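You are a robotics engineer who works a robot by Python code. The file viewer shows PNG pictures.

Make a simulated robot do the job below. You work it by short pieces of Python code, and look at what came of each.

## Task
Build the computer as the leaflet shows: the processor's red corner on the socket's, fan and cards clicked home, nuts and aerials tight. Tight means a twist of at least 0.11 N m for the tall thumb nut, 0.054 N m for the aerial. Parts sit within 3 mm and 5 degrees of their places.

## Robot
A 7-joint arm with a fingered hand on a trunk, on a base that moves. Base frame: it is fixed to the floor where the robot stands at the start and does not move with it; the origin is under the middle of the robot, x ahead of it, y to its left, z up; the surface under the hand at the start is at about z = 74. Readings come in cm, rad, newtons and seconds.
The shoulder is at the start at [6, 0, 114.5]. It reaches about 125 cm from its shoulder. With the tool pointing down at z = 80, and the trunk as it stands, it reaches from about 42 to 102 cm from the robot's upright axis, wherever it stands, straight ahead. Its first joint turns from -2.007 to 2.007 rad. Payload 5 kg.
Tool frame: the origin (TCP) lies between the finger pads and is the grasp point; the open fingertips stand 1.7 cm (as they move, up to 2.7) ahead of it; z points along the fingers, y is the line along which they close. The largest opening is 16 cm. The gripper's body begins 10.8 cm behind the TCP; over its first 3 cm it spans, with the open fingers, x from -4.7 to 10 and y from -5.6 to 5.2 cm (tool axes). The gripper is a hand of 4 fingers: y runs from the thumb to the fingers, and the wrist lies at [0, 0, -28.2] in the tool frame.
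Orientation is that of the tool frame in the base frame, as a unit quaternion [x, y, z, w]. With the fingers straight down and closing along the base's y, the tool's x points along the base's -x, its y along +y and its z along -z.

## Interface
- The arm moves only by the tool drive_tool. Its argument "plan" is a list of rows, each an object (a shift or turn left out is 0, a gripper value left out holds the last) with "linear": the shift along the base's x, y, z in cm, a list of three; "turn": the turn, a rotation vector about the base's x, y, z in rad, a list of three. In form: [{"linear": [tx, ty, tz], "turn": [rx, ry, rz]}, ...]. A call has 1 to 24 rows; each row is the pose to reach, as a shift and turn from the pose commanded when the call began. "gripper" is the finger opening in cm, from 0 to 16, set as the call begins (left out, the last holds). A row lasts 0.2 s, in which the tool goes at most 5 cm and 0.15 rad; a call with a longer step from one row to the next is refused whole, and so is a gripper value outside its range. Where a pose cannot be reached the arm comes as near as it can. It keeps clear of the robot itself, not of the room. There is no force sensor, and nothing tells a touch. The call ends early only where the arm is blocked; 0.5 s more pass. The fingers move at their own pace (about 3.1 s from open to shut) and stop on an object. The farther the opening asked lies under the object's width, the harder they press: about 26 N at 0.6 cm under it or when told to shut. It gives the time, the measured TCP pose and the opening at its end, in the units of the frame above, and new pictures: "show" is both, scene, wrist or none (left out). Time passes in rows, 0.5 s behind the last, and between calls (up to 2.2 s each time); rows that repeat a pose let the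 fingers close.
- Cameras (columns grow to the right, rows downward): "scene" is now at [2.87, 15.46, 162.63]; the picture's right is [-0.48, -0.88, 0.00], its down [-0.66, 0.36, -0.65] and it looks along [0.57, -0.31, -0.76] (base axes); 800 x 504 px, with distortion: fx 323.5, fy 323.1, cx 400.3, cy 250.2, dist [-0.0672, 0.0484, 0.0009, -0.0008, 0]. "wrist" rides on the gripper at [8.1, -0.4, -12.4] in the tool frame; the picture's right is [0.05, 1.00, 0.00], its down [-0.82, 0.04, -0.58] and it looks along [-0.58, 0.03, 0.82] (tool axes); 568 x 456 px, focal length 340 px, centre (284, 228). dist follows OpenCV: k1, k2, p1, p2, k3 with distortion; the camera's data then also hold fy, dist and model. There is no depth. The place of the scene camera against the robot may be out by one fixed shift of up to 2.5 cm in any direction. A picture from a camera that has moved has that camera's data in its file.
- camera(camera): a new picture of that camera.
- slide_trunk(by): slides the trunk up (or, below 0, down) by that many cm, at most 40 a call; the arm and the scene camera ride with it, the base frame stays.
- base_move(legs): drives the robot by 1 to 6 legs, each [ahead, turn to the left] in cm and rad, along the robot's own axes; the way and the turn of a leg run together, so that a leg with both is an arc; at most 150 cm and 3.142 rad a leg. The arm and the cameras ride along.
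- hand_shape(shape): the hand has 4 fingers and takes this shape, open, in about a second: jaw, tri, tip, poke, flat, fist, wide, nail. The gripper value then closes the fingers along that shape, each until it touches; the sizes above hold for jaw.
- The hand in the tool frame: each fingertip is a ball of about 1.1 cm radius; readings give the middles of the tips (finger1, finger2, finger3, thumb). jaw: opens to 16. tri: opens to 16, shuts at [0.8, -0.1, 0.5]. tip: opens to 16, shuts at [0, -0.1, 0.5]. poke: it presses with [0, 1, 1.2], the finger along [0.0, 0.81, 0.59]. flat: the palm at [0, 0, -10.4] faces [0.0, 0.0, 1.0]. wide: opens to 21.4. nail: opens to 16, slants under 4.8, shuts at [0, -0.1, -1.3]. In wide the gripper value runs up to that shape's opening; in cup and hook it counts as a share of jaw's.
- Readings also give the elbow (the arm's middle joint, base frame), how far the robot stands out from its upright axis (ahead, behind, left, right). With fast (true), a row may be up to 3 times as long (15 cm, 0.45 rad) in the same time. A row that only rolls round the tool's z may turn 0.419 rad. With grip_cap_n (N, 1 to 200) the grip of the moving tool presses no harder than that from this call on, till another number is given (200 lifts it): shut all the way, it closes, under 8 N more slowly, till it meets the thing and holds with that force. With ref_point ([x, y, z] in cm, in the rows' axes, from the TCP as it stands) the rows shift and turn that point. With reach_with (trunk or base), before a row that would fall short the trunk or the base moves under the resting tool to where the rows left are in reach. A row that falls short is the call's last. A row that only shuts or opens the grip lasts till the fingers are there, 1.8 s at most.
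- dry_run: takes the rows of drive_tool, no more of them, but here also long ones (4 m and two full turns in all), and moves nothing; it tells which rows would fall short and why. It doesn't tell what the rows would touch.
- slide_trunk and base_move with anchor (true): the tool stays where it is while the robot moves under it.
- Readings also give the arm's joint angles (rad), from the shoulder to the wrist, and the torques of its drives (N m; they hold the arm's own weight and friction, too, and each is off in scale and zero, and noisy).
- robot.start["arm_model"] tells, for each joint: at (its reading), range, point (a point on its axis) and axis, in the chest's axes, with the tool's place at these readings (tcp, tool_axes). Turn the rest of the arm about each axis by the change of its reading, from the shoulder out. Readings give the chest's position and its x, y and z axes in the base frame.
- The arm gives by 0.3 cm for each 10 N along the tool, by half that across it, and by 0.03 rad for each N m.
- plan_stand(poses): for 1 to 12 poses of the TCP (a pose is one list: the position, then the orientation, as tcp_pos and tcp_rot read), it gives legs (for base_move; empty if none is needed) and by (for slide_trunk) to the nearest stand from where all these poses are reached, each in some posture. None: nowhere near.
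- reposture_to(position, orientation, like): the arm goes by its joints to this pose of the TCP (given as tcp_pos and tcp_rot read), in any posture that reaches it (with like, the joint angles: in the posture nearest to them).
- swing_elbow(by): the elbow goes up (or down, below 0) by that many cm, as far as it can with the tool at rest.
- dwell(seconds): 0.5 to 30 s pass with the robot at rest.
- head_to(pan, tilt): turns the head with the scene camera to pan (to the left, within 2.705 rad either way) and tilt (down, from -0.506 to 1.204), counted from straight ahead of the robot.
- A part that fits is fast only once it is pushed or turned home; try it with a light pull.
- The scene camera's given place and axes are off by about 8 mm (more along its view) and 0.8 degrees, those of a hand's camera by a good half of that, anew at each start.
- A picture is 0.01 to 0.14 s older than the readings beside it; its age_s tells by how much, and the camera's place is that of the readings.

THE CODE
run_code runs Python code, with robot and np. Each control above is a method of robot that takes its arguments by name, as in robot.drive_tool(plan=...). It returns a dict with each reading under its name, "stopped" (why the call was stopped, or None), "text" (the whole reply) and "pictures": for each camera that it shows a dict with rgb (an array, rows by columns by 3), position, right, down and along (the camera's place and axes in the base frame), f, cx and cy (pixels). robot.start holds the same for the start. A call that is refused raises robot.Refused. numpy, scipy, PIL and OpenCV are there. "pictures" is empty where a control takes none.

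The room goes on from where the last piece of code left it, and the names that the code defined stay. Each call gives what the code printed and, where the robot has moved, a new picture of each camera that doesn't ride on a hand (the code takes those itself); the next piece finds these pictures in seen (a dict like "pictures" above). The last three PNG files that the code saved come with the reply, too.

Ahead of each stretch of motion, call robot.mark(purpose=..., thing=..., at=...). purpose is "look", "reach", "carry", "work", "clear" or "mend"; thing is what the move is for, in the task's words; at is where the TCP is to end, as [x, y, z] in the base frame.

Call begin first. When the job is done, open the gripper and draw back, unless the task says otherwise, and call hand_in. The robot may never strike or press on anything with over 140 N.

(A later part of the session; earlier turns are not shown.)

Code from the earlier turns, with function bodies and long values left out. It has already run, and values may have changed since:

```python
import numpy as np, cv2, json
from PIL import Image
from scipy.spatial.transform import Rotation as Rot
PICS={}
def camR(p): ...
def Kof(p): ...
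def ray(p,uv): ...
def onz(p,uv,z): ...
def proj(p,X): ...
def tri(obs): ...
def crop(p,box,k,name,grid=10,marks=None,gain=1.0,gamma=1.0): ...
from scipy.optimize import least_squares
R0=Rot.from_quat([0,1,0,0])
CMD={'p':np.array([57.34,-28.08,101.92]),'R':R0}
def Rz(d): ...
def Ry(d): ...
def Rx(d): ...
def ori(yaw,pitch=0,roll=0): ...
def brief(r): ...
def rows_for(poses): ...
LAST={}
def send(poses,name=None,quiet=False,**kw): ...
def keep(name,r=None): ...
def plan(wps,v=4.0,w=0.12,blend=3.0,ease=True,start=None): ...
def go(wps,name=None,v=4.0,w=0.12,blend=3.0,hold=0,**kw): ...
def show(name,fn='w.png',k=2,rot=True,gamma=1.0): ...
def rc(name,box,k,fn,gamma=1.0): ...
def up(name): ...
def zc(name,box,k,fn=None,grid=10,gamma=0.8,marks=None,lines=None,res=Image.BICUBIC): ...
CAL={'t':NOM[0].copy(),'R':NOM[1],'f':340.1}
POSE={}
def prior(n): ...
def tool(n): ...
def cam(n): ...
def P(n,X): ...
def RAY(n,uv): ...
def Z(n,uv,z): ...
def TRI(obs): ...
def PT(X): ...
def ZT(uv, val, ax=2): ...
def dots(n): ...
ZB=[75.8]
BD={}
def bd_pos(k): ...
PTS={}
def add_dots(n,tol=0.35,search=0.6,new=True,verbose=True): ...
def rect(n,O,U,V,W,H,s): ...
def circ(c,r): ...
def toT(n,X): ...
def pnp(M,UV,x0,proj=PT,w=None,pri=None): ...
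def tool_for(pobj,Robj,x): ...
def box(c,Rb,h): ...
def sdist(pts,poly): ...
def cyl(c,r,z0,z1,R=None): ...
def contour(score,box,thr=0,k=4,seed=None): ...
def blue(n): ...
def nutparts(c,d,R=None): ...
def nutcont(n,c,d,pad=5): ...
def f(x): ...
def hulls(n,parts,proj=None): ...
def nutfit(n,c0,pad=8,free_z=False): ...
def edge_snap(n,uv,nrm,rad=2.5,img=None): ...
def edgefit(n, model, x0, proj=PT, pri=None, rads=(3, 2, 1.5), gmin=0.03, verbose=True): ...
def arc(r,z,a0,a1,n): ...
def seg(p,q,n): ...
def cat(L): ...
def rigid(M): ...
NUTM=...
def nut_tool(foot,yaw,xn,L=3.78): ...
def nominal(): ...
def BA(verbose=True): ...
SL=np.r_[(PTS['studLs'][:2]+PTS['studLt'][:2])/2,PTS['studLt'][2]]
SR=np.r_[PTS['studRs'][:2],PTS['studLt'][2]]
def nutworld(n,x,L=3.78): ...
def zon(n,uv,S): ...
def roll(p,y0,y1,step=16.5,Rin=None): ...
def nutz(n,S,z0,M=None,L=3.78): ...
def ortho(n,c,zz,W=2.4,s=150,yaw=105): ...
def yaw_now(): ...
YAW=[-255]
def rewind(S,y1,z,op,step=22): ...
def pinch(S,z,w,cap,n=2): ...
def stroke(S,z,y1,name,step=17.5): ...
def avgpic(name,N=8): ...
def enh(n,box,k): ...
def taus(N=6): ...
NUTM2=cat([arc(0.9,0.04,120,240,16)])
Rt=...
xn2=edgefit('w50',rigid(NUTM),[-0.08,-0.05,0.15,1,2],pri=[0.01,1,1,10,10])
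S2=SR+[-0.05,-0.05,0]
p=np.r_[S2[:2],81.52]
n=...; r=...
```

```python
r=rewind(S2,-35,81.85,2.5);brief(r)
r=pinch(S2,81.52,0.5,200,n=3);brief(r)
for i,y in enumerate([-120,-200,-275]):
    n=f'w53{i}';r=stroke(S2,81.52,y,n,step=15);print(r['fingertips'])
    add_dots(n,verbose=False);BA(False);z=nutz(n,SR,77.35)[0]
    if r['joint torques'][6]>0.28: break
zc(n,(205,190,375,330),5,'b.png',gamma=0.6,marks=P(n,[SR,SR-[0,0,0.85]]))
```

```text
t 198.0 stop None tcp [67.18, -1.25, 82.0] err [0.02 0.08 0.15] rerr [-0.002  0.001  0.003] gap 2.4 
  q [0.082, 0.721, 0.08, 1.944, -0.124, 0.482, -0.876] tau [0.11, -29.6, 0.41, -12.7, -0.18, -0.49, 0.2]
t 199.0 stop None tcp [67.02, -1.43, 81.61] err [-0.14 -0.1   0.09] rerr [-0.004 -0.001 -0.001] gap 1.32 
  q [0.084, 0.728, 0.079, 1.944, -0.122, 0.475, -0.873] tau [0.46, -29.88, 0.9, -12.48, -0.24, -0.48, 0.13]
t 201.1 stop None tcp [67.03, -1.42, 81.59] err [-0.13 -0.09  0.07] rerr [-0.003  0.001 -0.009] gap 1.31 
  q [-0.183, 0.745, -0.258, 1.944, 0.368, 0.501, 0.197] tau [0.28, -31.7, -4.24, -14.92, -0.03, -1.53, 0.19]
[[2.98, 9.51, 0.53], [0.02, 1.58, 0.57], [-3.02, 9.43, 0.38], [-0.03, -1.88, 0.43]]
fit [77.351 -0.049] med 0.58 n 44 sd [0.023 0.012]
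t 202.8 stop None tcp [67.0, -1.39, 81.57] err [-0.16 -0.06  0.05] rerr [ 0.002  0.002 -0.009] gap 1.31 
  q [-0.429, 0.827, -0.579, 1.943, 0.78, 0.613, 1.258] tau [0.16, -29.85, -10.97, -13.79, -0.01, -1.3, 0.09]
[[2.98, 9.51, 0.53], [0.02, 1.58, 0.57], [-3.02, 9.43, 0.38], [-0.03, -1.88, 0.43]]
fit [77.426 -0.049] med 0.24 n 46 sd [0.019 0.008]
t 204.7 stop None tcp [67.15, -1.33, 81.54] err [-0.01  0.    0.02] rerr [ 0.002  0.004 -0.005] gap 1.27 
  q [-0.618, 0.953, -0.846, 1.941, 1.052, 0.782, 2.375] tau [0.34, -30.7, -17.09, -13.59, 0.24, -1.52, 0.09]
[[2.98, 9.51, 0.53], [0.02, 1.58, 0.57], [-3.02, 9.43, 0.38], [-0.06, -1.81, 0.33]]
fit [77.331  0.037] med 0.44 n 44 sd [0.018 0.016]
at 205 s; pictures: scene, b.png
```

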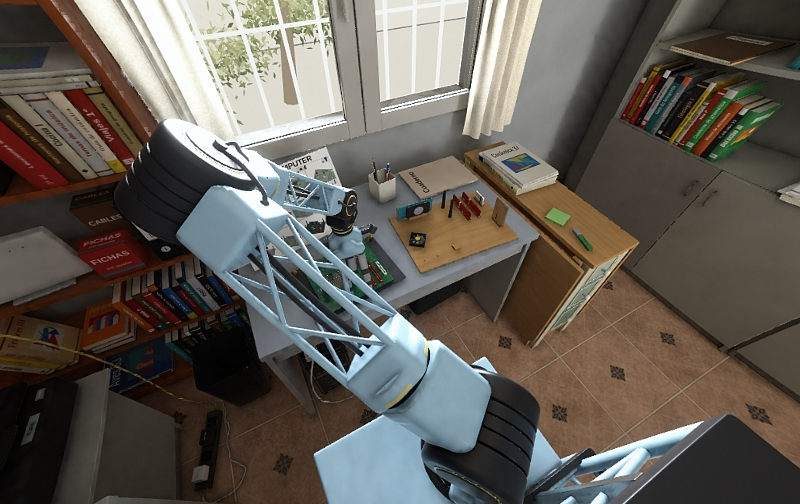

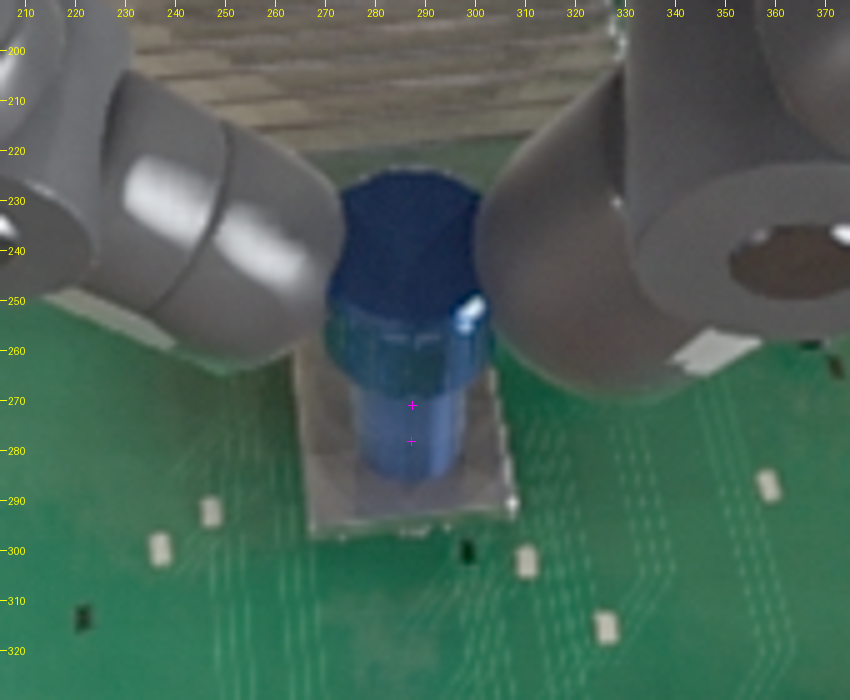

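```python
def lean(S,z,y1,name,step=14):
    p=np.r_[S[:2],z];ps_=roll(p,YAW[0],y1+1.2,step)+[(p,ori(y1+0.4)),(p,ori(y1))];YAW[0]=y1;return send(ps_,name)
r=rewind(S2,-35,81.85,2.5)
r=pinch(S2,81.45,0.5,200,n=3);brief(r)
for i,y in enumerate([-90,-140,-200,-260]):
    n=f'w54{i}';r=lean(S2,81.45,y,n);print(r['fingertips'])
    add_dots(n,verbose=False);BA(False);z=nutz(n,SR,77.3)[0]
    if r['joint torques'][6]>0.26: break
taus(1)
zc(n,(205,190,375,330),5,'b.png',gamma=0.6,marks=P(n,[SR,SR-[0,0,0.85]]))
```

```text
t 210.4 stop None tcp [67.22, -1.33, 81.45] err [0.06 0.   0.  ] rerr [ 0.001  0.004 -0.   ] gap 1.56 
  q [0.084, 0.733, 0.079, 1.941, -0.119, 0.475, -0.878] tau [0.04, -29.47, 0.35, -11.96, -0.26, -0.15, 0.19]
t 212.3 stop None tcp [67.07, -1.34, 81.39] err [-0.09 -0.01 -0.06] rerr [ 0.003  0.003 -0.001] gap 1.5 
  q [-0.101, 0.737, -0.155, 1.944, 0.23, 0.48, -0.22] tau [0.01, -31.13, -2.17, -14.21, -0.07, -0.67, 0.13]
[[3.05, 9.47, 0.48], [-0.03, 1.55, 0.41], [-2.95, 9.51, 0.42], [0.01, -1.75, 0.26]]
fit [77.378 -0.036] med 0.83 n 47 sd [0.021 0.016]
t 213.7 stop None tcp [67.07, -1.3, 81.39] err [-0.09  0.03 -0.06] rerr [ 0.001 -0.002  0.004] gap 1.5 
  q [-0.255, 0.761, -0.349, 1.948, 0.504, 0.517, 0.417] tau [-0.08, -30.91, -5.66, -13.59, -0.06, -0.88, 0.21]
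[[3.05, 9.47, 0.48], [-0.03, 1.55, 0.41], [-2.95, 9.51, 0.42], [0.01, -1.75, 0.26]]
fit [77.311 -0.029] med 0.47 n 43 sd [0.022 0.016]
t 215.4 stop None tcp [67.38, -1.34, 81.49] err [ 0.22 -0.01  0.04] rerr [ 0.003 -0.007 -0.001] gap 1.49 
  q [-0.443, 0.834, -0.599, 1.941, 0.81, 0.62, 1.227] tau [-0.83, -28.71, -8.83, -9.3, -0.38, 0.62, 0.18]
[[3.05, 9.47, 0.48], [-0.03, 1.55, 0.41], [-2.95, 9.51, 0.42], [0.01, -1.75, 0.26]]
fit [77.394 -0.042] med 0.39 n 48 sd [0.02 0.01]
t 217.5 stop None tcp [67.31, -2.27, 81.84] err [ 0.15 -0.94  0.39] rerr [-0.005 -0.003 -0.009] gap 0.87 
  q [-0.581, 0.923, -0.806, 1.944, 1.007, 0.738, 2.135] tau [-10.34, -29.07, 5.19, -11.03, 1.39, 4.51, 0.25]
[[3.03, 9.4, 0.51], [-0.01, 0.46, 0.19], [-2.95, 9.51, 0.42], [-0.08, -0.86, 0.0]]
fit [77.417  0.025] med 0.3 n 35 sd [0.017 0.015]
tau7 [0.19] mean [-10.39 -28.73   5.83 -10.55   1.39   4.45   0.19]
at 218 s; pictures: scene, b.png
```

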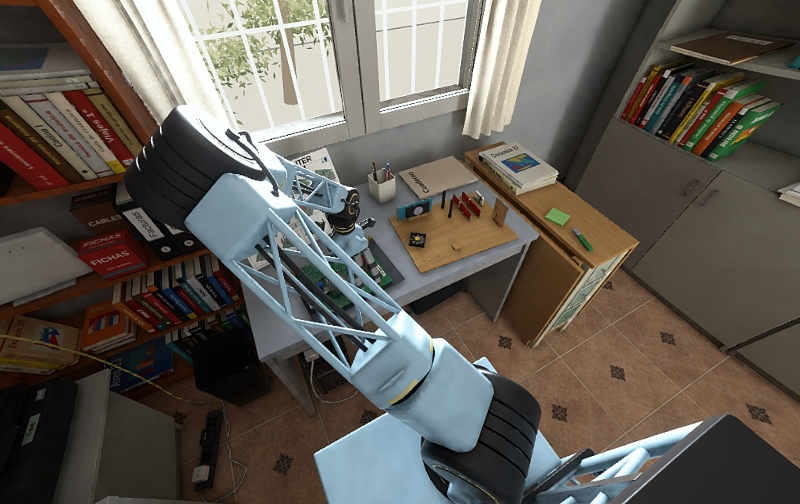

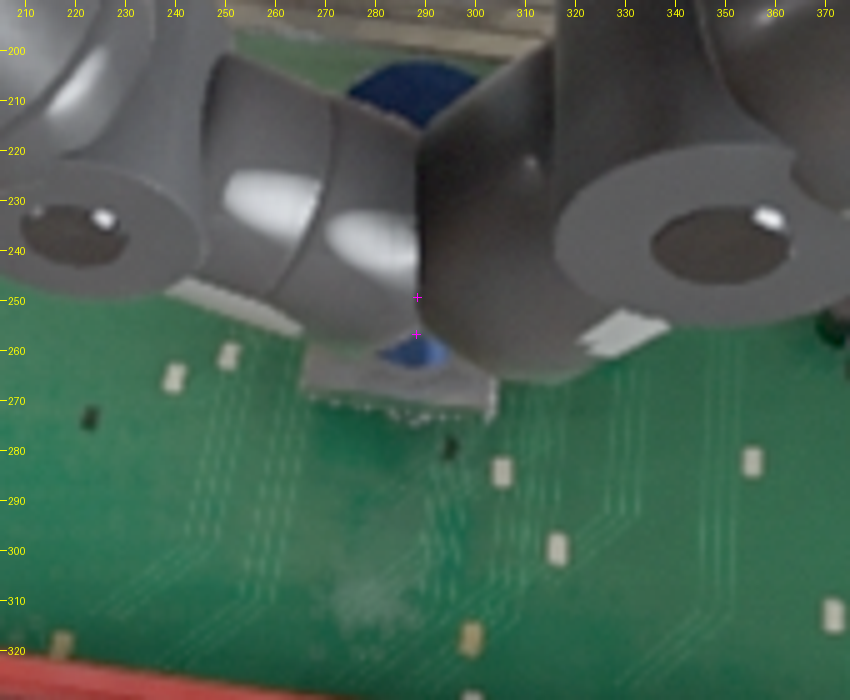

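```python
robot.mark(purpose='mend',thing='second thumb nut',at=[67.2,-1.3,81.1])
p=np.r_[S2[:2],81.9]
r=send([(p+[0,-0.4,0],ori(-260)),(p+[0,-0.2,0],ori(-260)),(p,ori(-260))]+roll(p,-260,-58,22)+[(np.r_[S2[:2],z],ori(-58)) for z in (81.5,81.1)],'w55',gripper=2.7);YAW[0]=-58;print(r['fingertips'])
add_dots('w55');BA(False);nutz('w55',SR,77.3);print(tool('w55')[0],SR)
zc('w55',(205,190,375,330),5,'b.png',gamma=0.6,marks=P('w55',[SR,SR-[0,0,0.85]]))
```

```text
t 221.6 stop None tcp [67.14, -1.38, 81.29] err [-0.02 -0.05  0.19] rerr [-0.005 -0.002  0.002] gap 2.78 
  q [-0.005, 0.735, -0.03, 1.943, 0.035, 0.463, -0.609] tau [0.43, -30.31, -0.98, -12.27, -0.17, -0.64, 0.19]
[[3.04, 12.5, -1.53], [0.07, 2.43, 0.59], [-3.09, 12.31, -1.51], [-0.01, -2.56, 0.32]]
w55 dots 33 matched 30 off [ 0.093 -0.416]
fit [77.336  0.031] med 0.51 n 50 sd [0.019 0.011]
[67.378 -1.728 81.239] [67.213 -1.283 78.052]
at 222 s; pictures: scene, b.png
```

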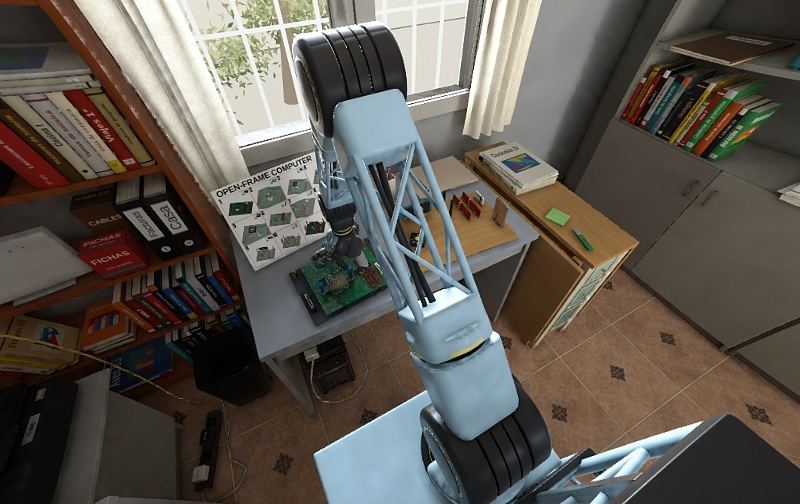

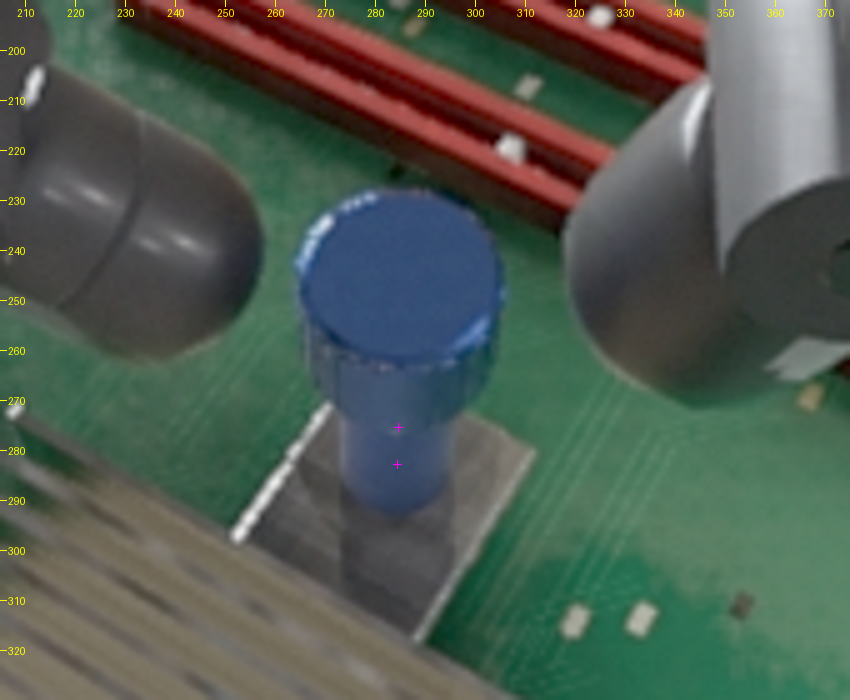

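```python
for n in ['w55','w543','w542']:
    for k in BD: BD[k].pop(n,None)
    POSE.pop(n,None)
for k in [k for k in BD if not BD[k]]: BD.pop(k)
BA()
MAP=np.array([PTS[k] for k in BD if len(BD[k])>=3]);print(len(MAP))
C0=np.array([70.,0,0]);BT=np.zeros(3);EPOCH=[]
def B2W(X,bt=None):
    bt=BT if bt is None else bt;return Rz(bt[2]).apply(np.array(X,float)-C0)+C0+[bt[0],bt[1],0]
def W2B(X): return Rz(-BT[2]).apply(np.array(X,float)-C0-[BT[0],BT[1],0])+C0
def locate(n,search=0.8,use=True,verbose=True,extra=None):
    POSE.pop(n,None);D=dots(n);t0,Ra=prior(n)
    if len(D)<4: print(n,'too few dots');return None
    Y=np.array([Z(n,uv,ZB[0]) for uv in D])[:,:2];best=(0,)
    for da in np.arange(-3,3.1,0.5):
        X=B2W(MAP,BT+[0,0,da])[:,:2];dd=(X[None]-Y[:,None]).reshape(-1,2);c=dd[np.linalg.norm(dd,axis=1)<search]
        if len(c)==0: continue
        cnt=(np.linalg.norm(c[:,None]-c[None],axis=2)<0.12).sum(1)
        if cnt.max()-abs(da)*0.5>best[0]: best=(cnt.max()-abs(da)*0.5,da,c[cnt.argmax()])
    bt=BT+[-best[2][0],-best[2][1],best[1]];x=np.r_[bt,np.zeros(6)]
    def pr(x,M):
        t=t0+x[3:6];R=Rot.from_rotvec(x[6:])*Ra;c=(B2W(M,x[:3])-t-R.apply(CAL['t']))@(R*CAL['R']).as_matrix();return c[:,:2]/c[:,2:]*CAL['f']+[284,228]
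    for tol in (4,2,1.5):
        U=pr(x,MAP);e=np.linalg.norm(U[None]-D[:,None],axis=2);j=e.argmin(1);ok=e.min(1)<tol;M=MAP[j[ok]];UV=D[ok]
        r=least_squares(lambda x:np.r_[((pr(x,M)-UV)/0.25).ravel(),x[3:]/[.04,.04,.04,.0017,.0017,.0017]],x,loss='soft_l1');x=r.x
    bt=x[:3].copy()
    if use and ok.sum()>=8:
        if EPOCH and (np.linalg.norm(B2W(t0,bt)[:2]-B2W(t0)[:2])>0.25): print('board seems moved');EPOCH.clear()
        EPOCH.append(bt);BT[:]=np.mean(EPOCH,0)
    t=t0+x[3:6];R=Rot.from_rotvec(x[6:])*Ra
    tb=Rz(-bt[2]).apply(t-C0-[bt[0],bt[1],0])+C0
    POSE[n]=(B2W(tb),Rz(BT[2]-bt[2])*R)
    if verbose: print(n,'matched',ok.sum(),'of',len(D),'board',bt,'mean',BT,'tool-cmd',POSE[n][0]-PICS[n]['cmd_p'],np.round((POSE[n][1]*Rot.from_quat(PICS[n]['cmd_q']).inv()).as_rotvec(),3))
    return bt
for n in ['w541','w542','w543']:
    old=POSE.get(n);locate(n,use=False)
    if old: POSE[n]=old
locate('w55');print(B2W(SR),B2W(SL),LAST['robot x, y, heading'],LAST['chest position'])
show('w55',gamma=0.7)
zc('w55',(0,0,568,230),2.4,'a.png',marks=P('w55',np.array([PTS[k] for k in PTS if k.startswith('leaf')]+[PTS['hub'],PTS['trayBL']])))
```

```text
mount [  8.351  -0.24  -12.623] rot [-0.015 -0.    -0.01 ] f 340.03 zb 75.889 med px 0.09 n 1309 pose rms [0.05  0.039 0.034 0.001 0.001 0.001]
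bad [('studRt', 'w1', 1.8)]
75
w541 matched 29 of 35 board [0.051 0.032 0.029] mean [0. 0. 0.] tool-cmd [ 0.008  0.071 -0.012] [ 0.002 -0.003  0.003]
w542 matched 36 of 39 board [-0.012  0.077  0.015] mean [0. 0. 0.] tool-cmd [ 0.258 -0.014  0.03 ] [ 0.003 -0.005 -0.001]
w543 matched 25 of 30 board [-0.109  0.482 -0.498] mean [0. 0. 0.] tool-cmd [ 0.294 -1.38   0.406] [-0.007 -0.005  0.001]
w55 matched 28 of 33 board [-0.12   0.448 -0.554] mean [-0.12   0.448 -0.554] tool-cmd [0.084 0.035 0.131] [-0.005 -0.001  0.001]
[67.08  -0.808 78.052] [66.224  9.568 78.052] [-0.03, 0.14, 0.003] [-0.0, -0.07, 114.62]
at 222 s; pictures: w.png, a.png
```

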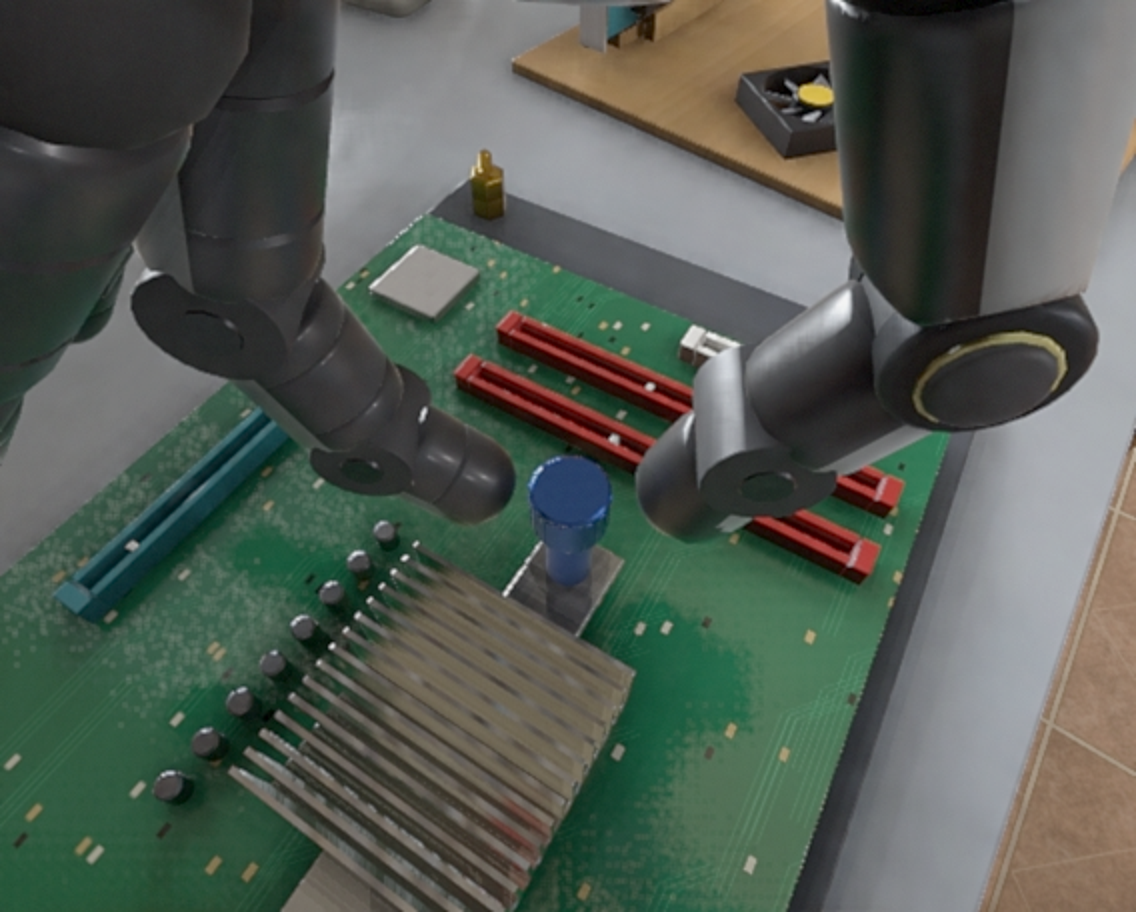

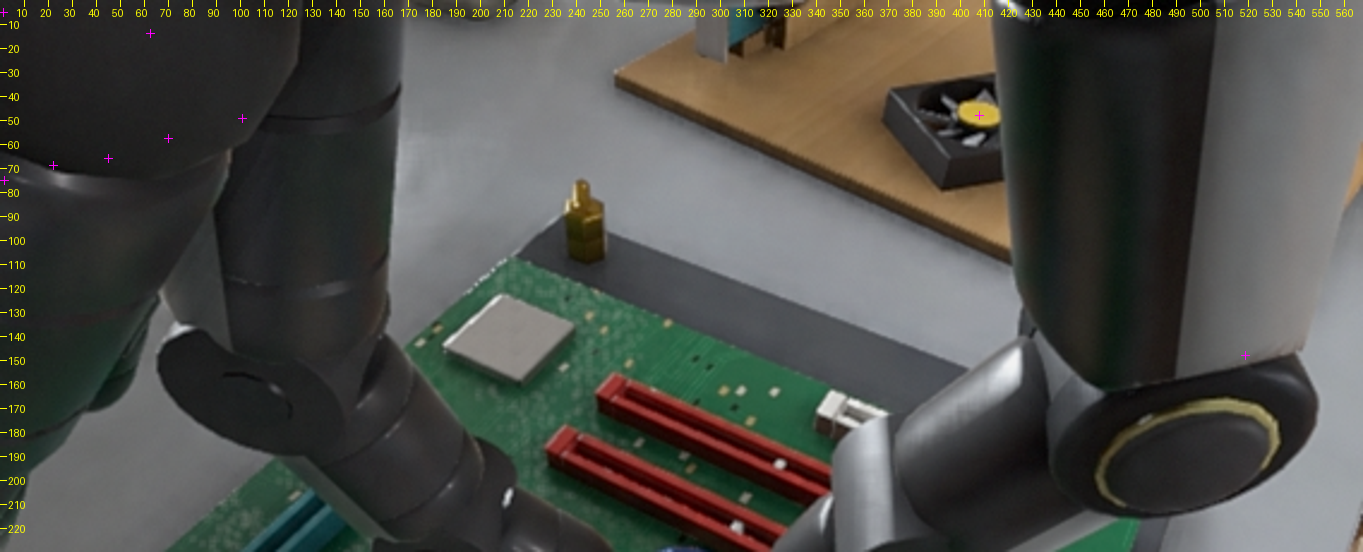

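```python
SRw=B2W(SR);S2=SRw+[-0.06,-0.03,0]
robot.mark(purpose='work',thing='second thumb nut',at=[67.05,-0.8,81.05])
r=send([(np.r_[S2[:2],81.02],ori(-58))]*2,quiet=True)
r=pinch(S2,81.02,0.5,200,n=3);brief(r);print(r['fingertips']);keep('w56',r);locate('w56')
p=np.r_[S2[:2],81.02]
r=send([(p,ori(-58-d)) for d in (3,9,16,22,26,28.5,29.6,30)],'w57');YAW[0]=-88;print(r['fingertips']);taus(1);locate('w57')
Image.fromarray(np.hstack([np.array(zc(n,(230,190,350,300),6,gamma=0.6)) for n in ['w56','w57']])).save('a.png')
```

```text
t 225.2 stop None tcp [67.08, -0.8, 81.01] err [ 0.06  0.04 -0.01] rerr [-0.006  0.001 -0.001] gap 1.42 
  q [-0.014, 0.737, -0.03, 1.948, 0.037, 0.457, -0.6] tau [0.01, -31.1, -0.16, -13.69, -0.15, -0.98, 0.18]
[[3.05, 9.83, 0.3], [0.06, 1.53, 0.59], [-3.04, 9.42, 0.38], [-0.05, -1.85, 0.27]]
w56 matched 26 of 27 board [-0.072  0.457 -0.602] mean [-0.096  0.453 -0.578] tool-cmd [0.084 0.095 0.034] [-0.004 -0.001 -0.   ]
t 226.9 stop None tcp [67.08, -0.86, 81.05] err [ 0.06 -0.02  0.03] rerr [ 0.    -0.006  0.01 ] gap 1.42 
  q [-0.098, 0.74, -0.14, 1.95, 0.213, 0.459, -0.241] tau [-0.34, -30.54, -2.02, -12.96, 0.04, -0.95, 0.44]
[[2.95, 9.59, 0.41], [0.06, 1.53, 0.59], [-3.04, 9.42, 0.38], [-0.05, -1.85, 0.27]]
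tau7 [0.4] mean [ -0.21 -30.25  -1.66 -13.22   0.02  -0.83   0.4 ]
w57 matched 22 of 30 board [-0.122  0.485 -0.51 ] mean [-0.105  0.464 -0.555] tool-cmd [0.085 0.032 0.057] [ 0.    -0.006  0.009]
at 227 s; pictures: scene, a.png
```

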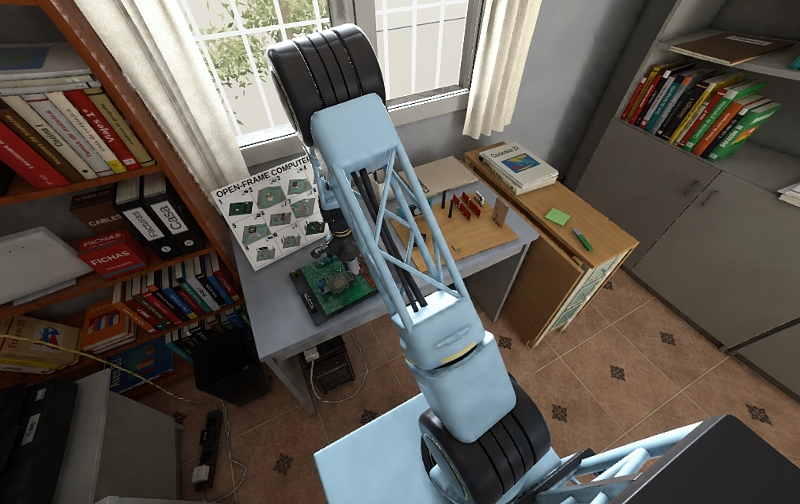

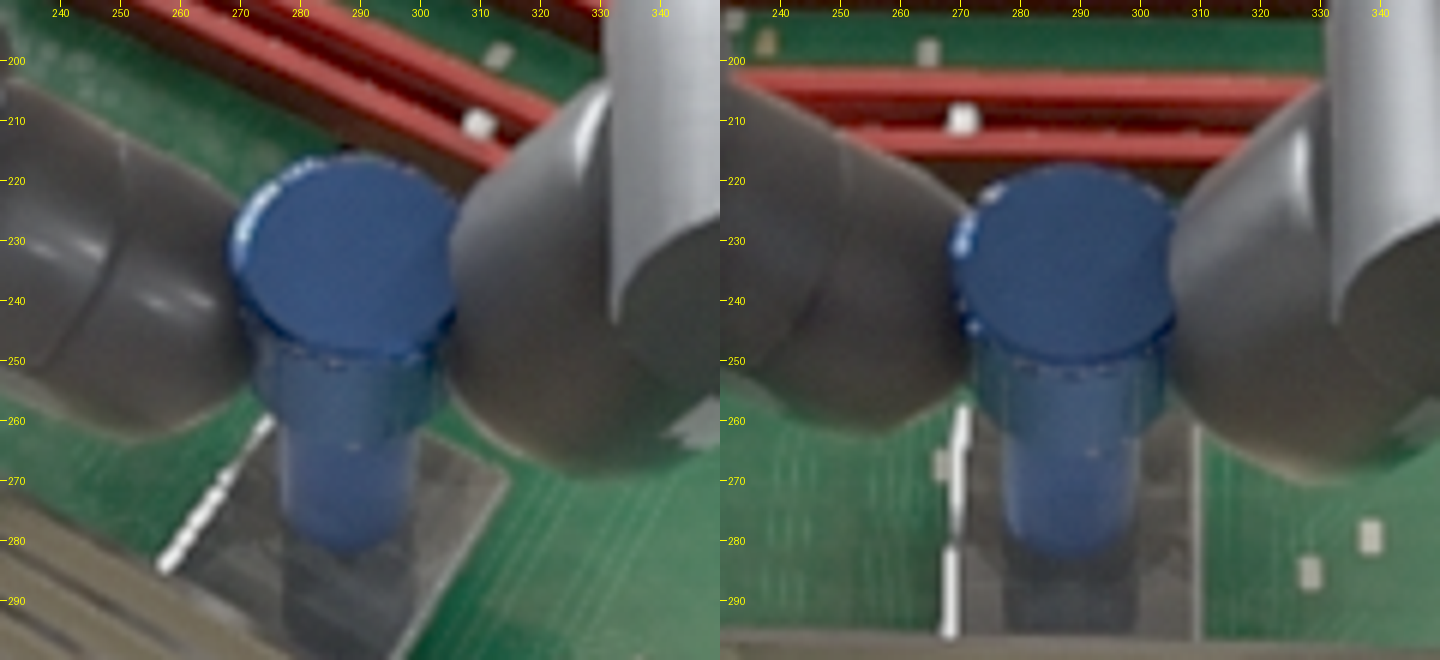

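```python
robot.mark(purpose='clear',thing='second thumb nut',at=[68,-6,86])
p=np.r_[S2[:2],81.02]
poses=[(p,ori(-87.5)),(p+[0,0,0.1],ori(-87.5))]+plan([(p+[0,0,3.5],ori(-87)),([68,-6,86.5],ori(-80))],v=3,blend=1.5)
r=send(poses,gripper=3.0,quiet=True)
r=robot.hand_shape(shape='jaw')
robot.mark(purpose='reach',thing='fan',at=[72.4,-29.7,76.8])
r=go([([72,-26,85],ori(-42)),([72.4,-29.7,81],ori(-39))],'w58',v=3.0,gripper=7.2,grip_cap_n=15)
print(r['fingertips']);show('w58',gamma=0.7);zc('w58',(205,205,375,350),8,'a.png',gamma=0.55)
```

```text
t 233.6 stop None tcp [72.43, -29.53, 81.19] err [0.03 0.17 0.19] rerr [0.001 0.002 0.004] gap 7.11 
  q [0.459, 0.878, 0.058, 1.606, -0.072, 0.663, -1.26] tau [-0.19, -34.65, 0.58, -14.84, -0.24, -0.49, 0.21]
[[2.96, 4.6, 0.59], [0.05, 4.63, 0.6], [-2.97, 4.64, 0.58], [-0.04, -4.82, 0.4]]
at 234 s; pictures: scene, w.png, a.png
```

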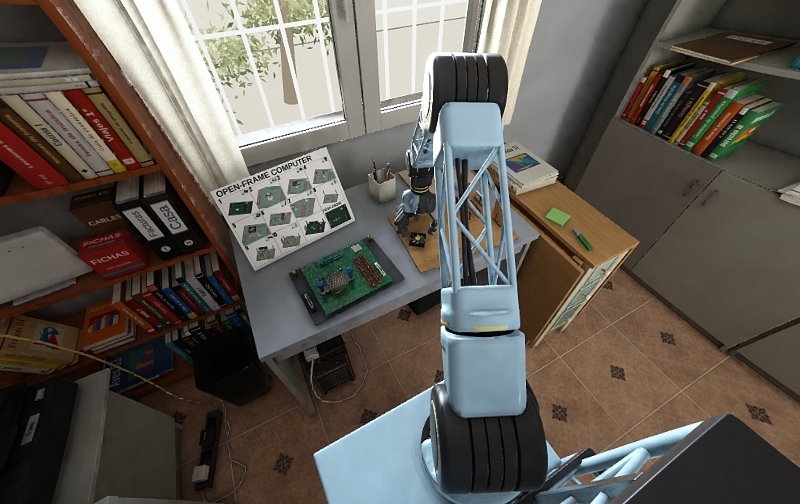

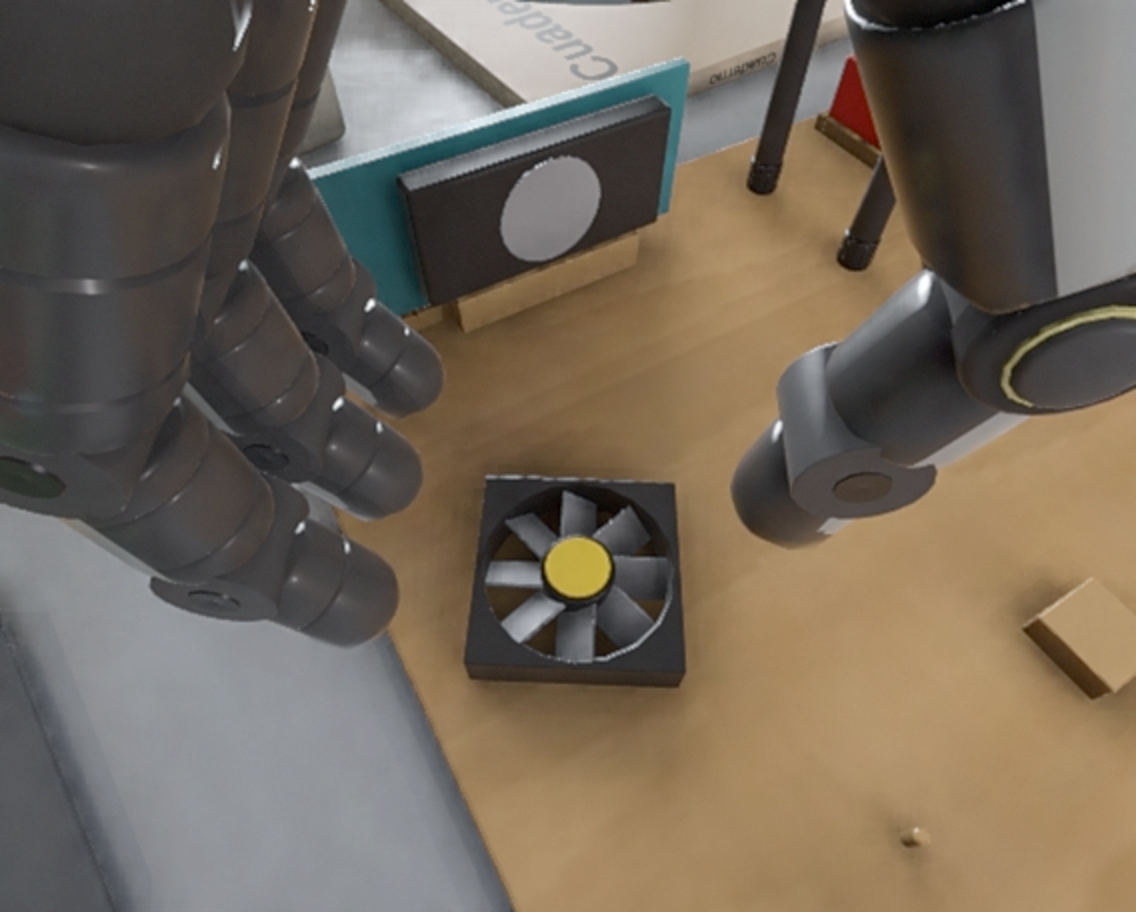

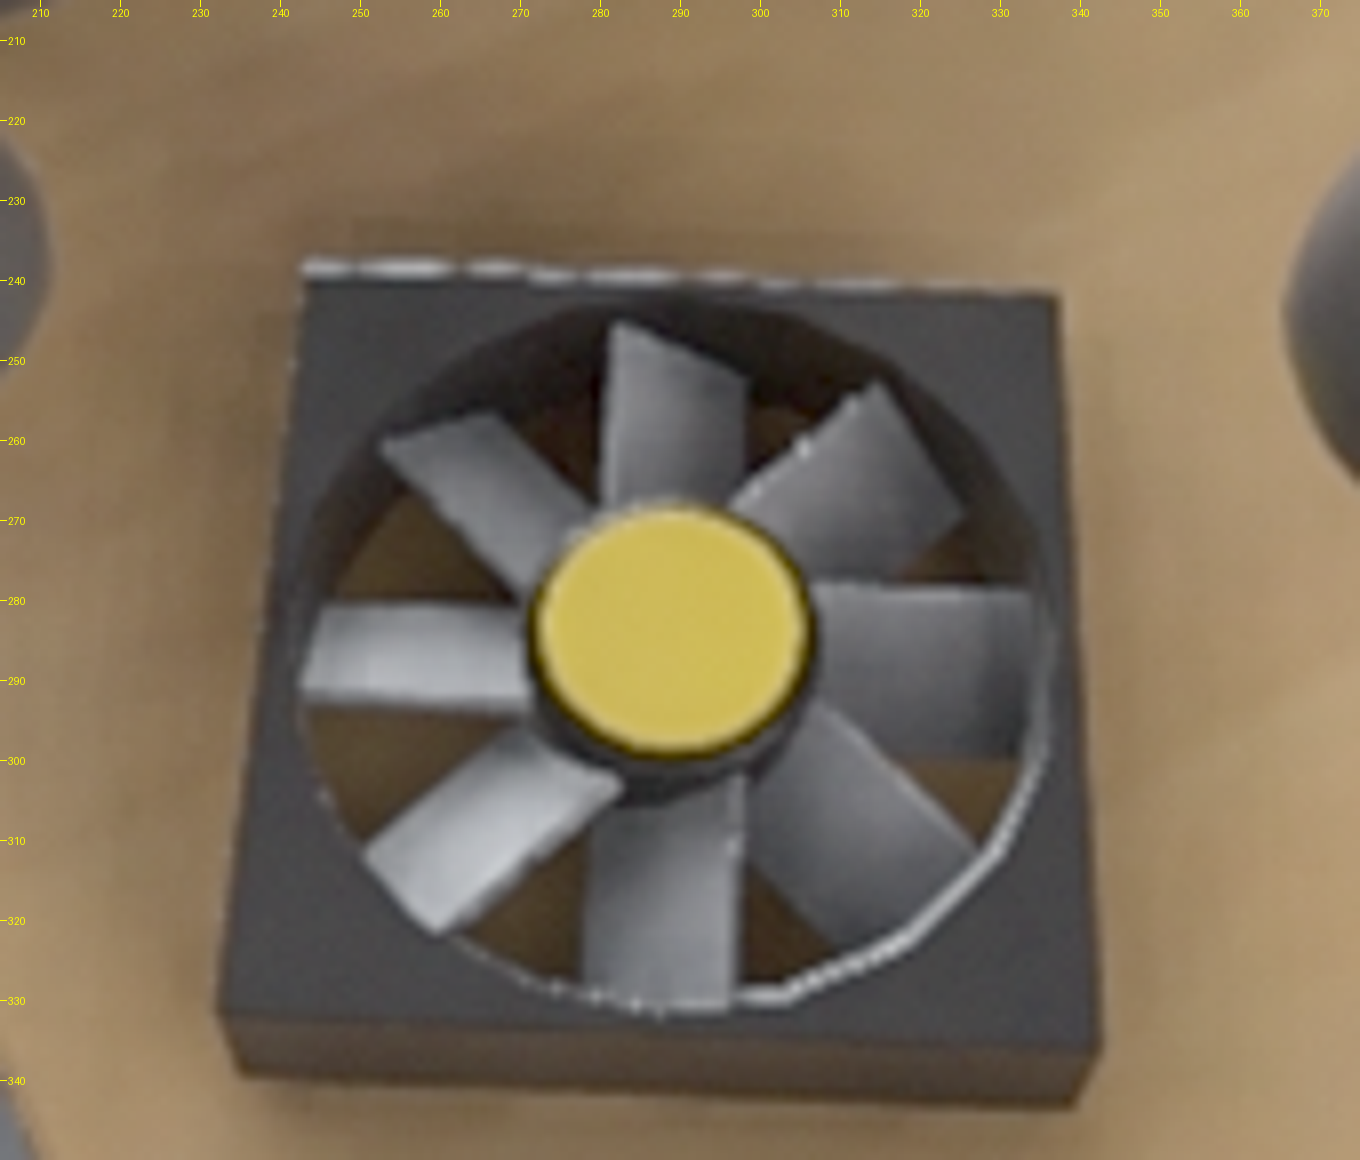

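```python
print(TRI({'w58':(289,283.3),'w46':(234.5,165),'w3':(139.6,272.6),'w21':(285.3,40.5),'w55':(408,48)}))
F=np.array([Z('w58',uv,76.15) for uv in [(242.5,237.8),(337.3,241.7),(343,336.2),(232,332)]]);FC=F.mean(0)
e=(F[0]-F[1]+F[3]-F[2])/2;g=(F[0]-F[3]+F[1]-F[2])/2;fy=(np.degrees(np.arctan2(-e[0],e[1]))+np.degrees(np.arctan2(g[1],g[0])))/2
print(FC,np.linalg.norm(e),np.linalg.norm(g),fy,zon('w58',(235,339.5),F[3]),zon('w58',(339.5,343.7),F[2]),tool('w58')[0]-CMD['p'])
Rf=ori(fy)
r=go([([FC[0]-0.04,FC[1]-0.08,76.72],Rf)],'w59',v=1.3,gripper=6.8)
print(r['fingertips']);show('w59',gamma=0.7)
```

```text
(array([ 72.332, -29.675,  76.062]), array([1.206, 0.671, 0.371, 0.363, 0.348]))
[ 72.4   -29.641  76.15 ] 5.784127040571769 5.779706966833786 -37.41031405863329 [ 71.843 -25.618  74.813] [ 68.34  -30.184  74.798] [0.104 0.112 0.145]
t 235.0 stop None tcp [72.42, -29.71, 76.76] err [0.06 0.01 0.04] rerr [-0.001 -0.004 -0.001] gap 6.76 
  q [0.463, 0.941, 0.059, 1.597, -0.087, 0.604, -1.274] tau [0.11, -35.39, 0.77, -13.87, -0.2, -0.62, 0.2]
[[3.04, 4.47, 0.61], [-0.04, 4.41, 0.67], [-3.01, 4.41, 0.6], [-0.03, -4.66, 0.39]]
at 235 s; pictures: scene, w.png
```

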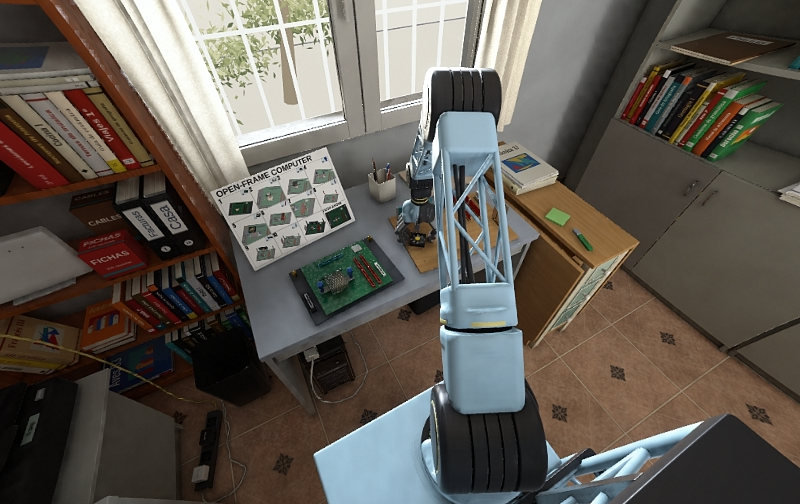

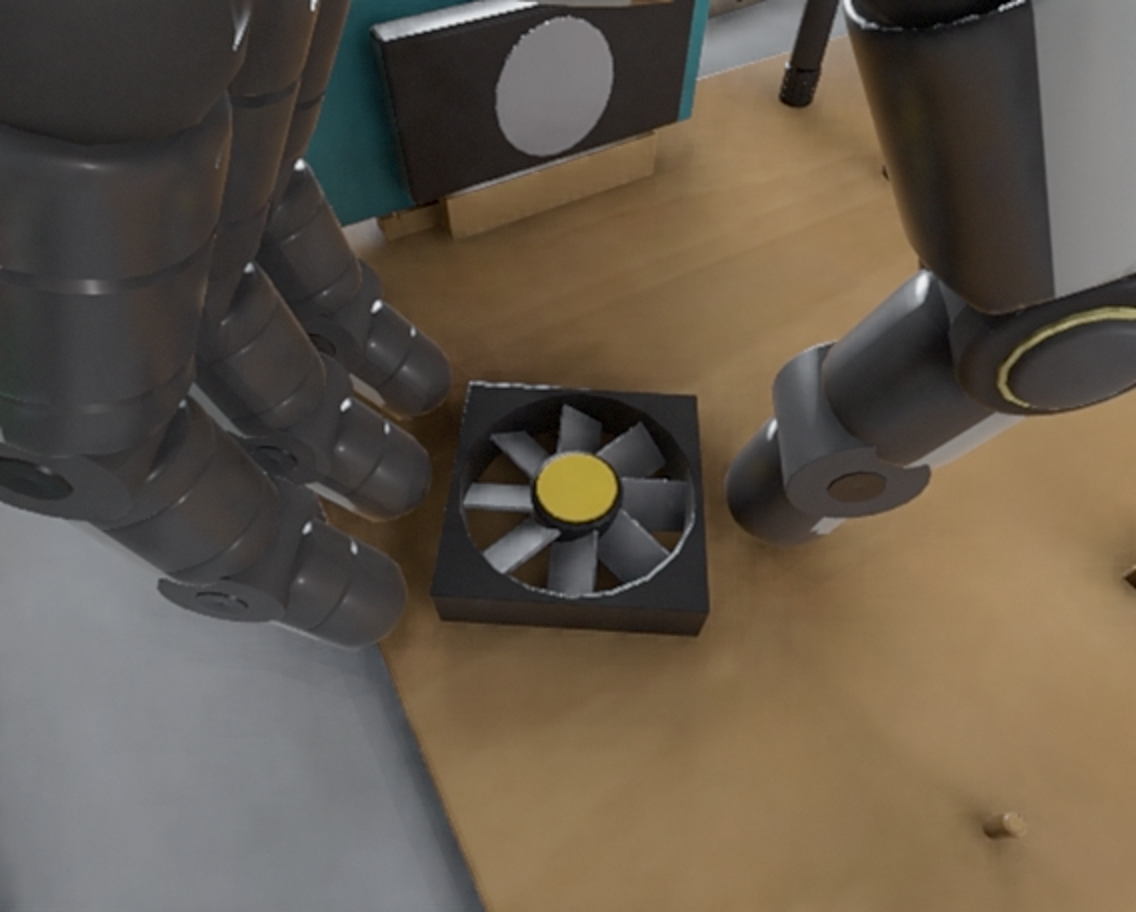

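```python
p=CMD['p']+[0,0,-0.08]
r=send([(p,Rf)]*3,'w60',gripper=4.8,grip_cap_n=12);print(r['fingertips'])
CL=B2W((SL+SR)/2);BY=5.3+BT[2];print(CL,BY)
if 5.0<r['finger_gap']<5.9:
    robot.mark(purpose='carry',thing='fan',at=[CL[0],CL[1],81.6])
    r=go([(p+[0,0,2.5],Rf)],'w61',v=1.5);print(r['fingertips'])
    zc('w61',(185,170,385,340),6,'a.png',gamma=0.55)
```

```text
t 236.5 stop None tcp [72.42, -29.86, 76.69] err [ 0.06 -0.14  0.05] rerr [-0.003 -0.003 -0.003] gap 5.29 
  q [0.463, 0.942, 0.059, 1.597, -0.086, 0.602, -1.274] tau [0.46, -34.83, 1.09, -13.78, -0.24, -0.61, 0.17]
[[2.98, 3.71, 0.55], [-0.01, 3.71, 0.66], [-2.99, 3.71, 0.64], [-0.08, -3.94, 0.37]]
[66.668  4.395 78.052] 4.74454053247165
t 237.6 stop None tcp [72.37, -29.76, 79.22] err [ 0.01 -0.04  0.08] rerr [-0.001  0.003 -0.001] gap 5.29 
  q [0.466, 0.906, 0.065, 1.6, -0.086, 0.641, -1.274] tau [0.36, -34.31, 1.24, -14.71, -0.16, -0.48, 0.13]
[[2.98, 3.71, 0.55], [-0.01, 3.71, 0.66], [-2.99, 3.71, 0.64], [-0.08, -3.94, 0.37]]
at 238 s; pictures: scene, a.png
```

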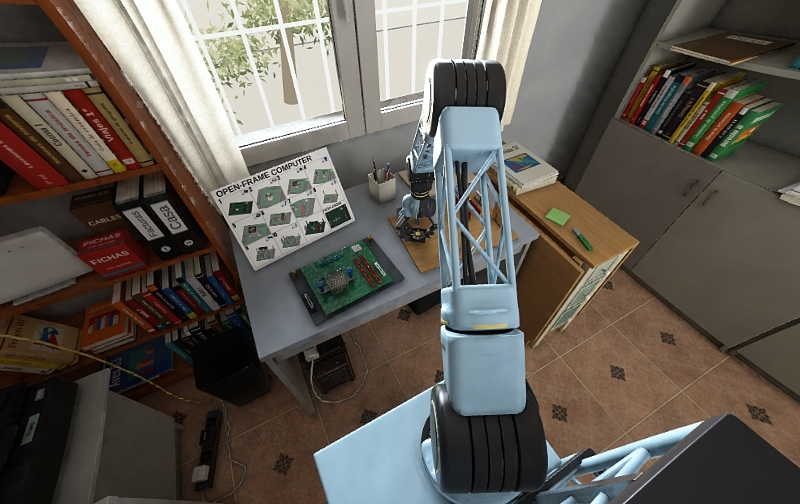

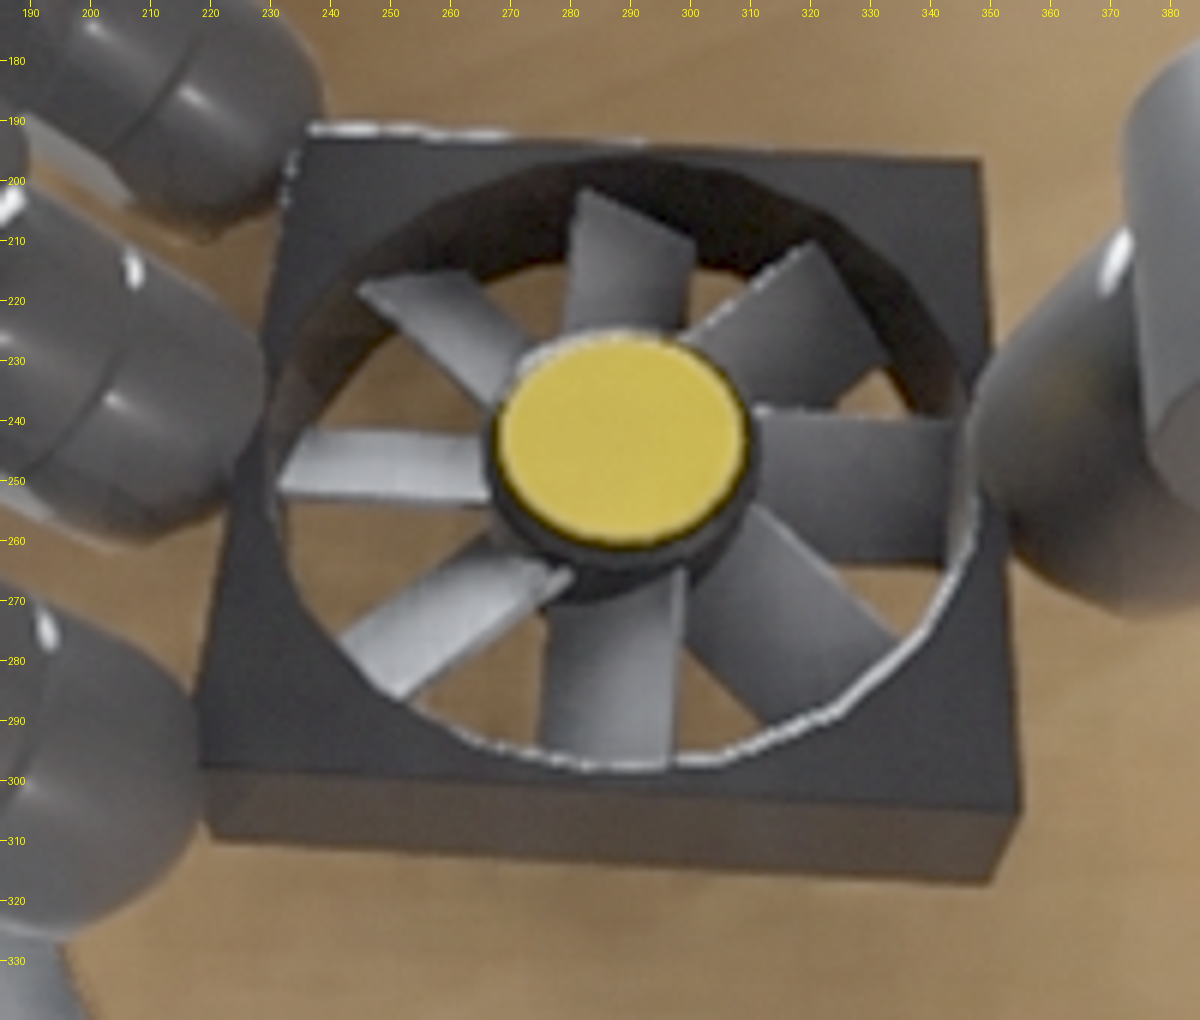

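```python
h=2.89
FANM=cat([seg((-h,h,0),(-h,-h,0),24)[0:2],seg((h,h,0),(h,-h,0),24),seg((h,h,1.45),(h,-h,1.45),24),seg((-h,-h,0),(-0.8,-h,0),8),seg((1.2,-h,0),(h,-h,0),8),seg((h,-h,0),(h,-h,1.45),5),seg((-2.3,h,0),(-1,h,0),5),seg((0.9,h,0),(2,h,0),5)])
xf=edgefit('w61',rigid(FANM),[0,0,0.6,0,0,0],rads=(4,2.5,1.5))
xfr=np.r_[xf[:3],np.radians(xf[3:])]
pt,Rt=tool_for([CL[0],CL[1],79.45+1.45+0.8],ori(BY-90),xfr);print(pt)
r=go([([71.5,-24,85],ori(-45)),([67.5,0,85.5],Rt),(pt+[0,0,2.2],Rt),(pt,Rt)],'w62',v=3.0,blend=1.6);print(r['fingertips'])
locate('w62');xf=edgefit('w62',rigid(FANM),xf,rads=(3,2,1.5))
def objworld(n,x):
    t,R=tool(n);return t+R.apply(x[:3]),(R*Rot.from_rotvec(np.radians(x[3:]))*R0.inv()).as_euler('ZYX',degrees=True)
print(objworld('w62',xf),B2W((SL+SR)/2),BY-90)
show('w62',gamma=0.7);zc('w62',(185,170,385,360),6,'a.png',gamma=0.55,marks=edgefit.q)
```

```text
fit [ 0.062 -0.027  0.645  0.407 -0.278 -0.127] med 0.16 n 103 sd [0.014 0.01  0.029 0.538 0.27  0.199]
[66.695  4.333 82.345]
t 241.1 stop None tcp [66.65, 4.26, 82.43] err [-0.05 -0.07  0.08] rerr [-0.004 -0.003  0.   ] gap 5.29 
  q [-0.182, 0.716, -0.14, 1.958, 0.209, 0.473, -0.192] tau [0.53, -29.39, -2.25, -12.24, -0.17, -0.7, 0.12]
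[[2.98, 3.71, 0.55], [-0.01, 3.71, 0.66], [-2.99, 3.71, 0.64], [-0.08, -3.94, 0.37]]
w62 matched 21 of 28 board [-0.167  0.529 -0.529] mean [-0.12   0.48  -0.549] tool-cmd [ 0.095 -0.028 -0.021] [-0.002 -0.001 -0.001]
fit [ 0.049 -0.04   0.669  0.321 -0.613 -0.222] med 0.18 n 102 sd [0.013 0.009 0.029 0.451 0.32  0.188]
(array([66.752,  4.353, 81.654]), array([-85.192,  -0.448,   0.148])) [66.652  4.412 78.052] -85.25545946752835
at 241 s; pictures: scene, w.png, a.png
```

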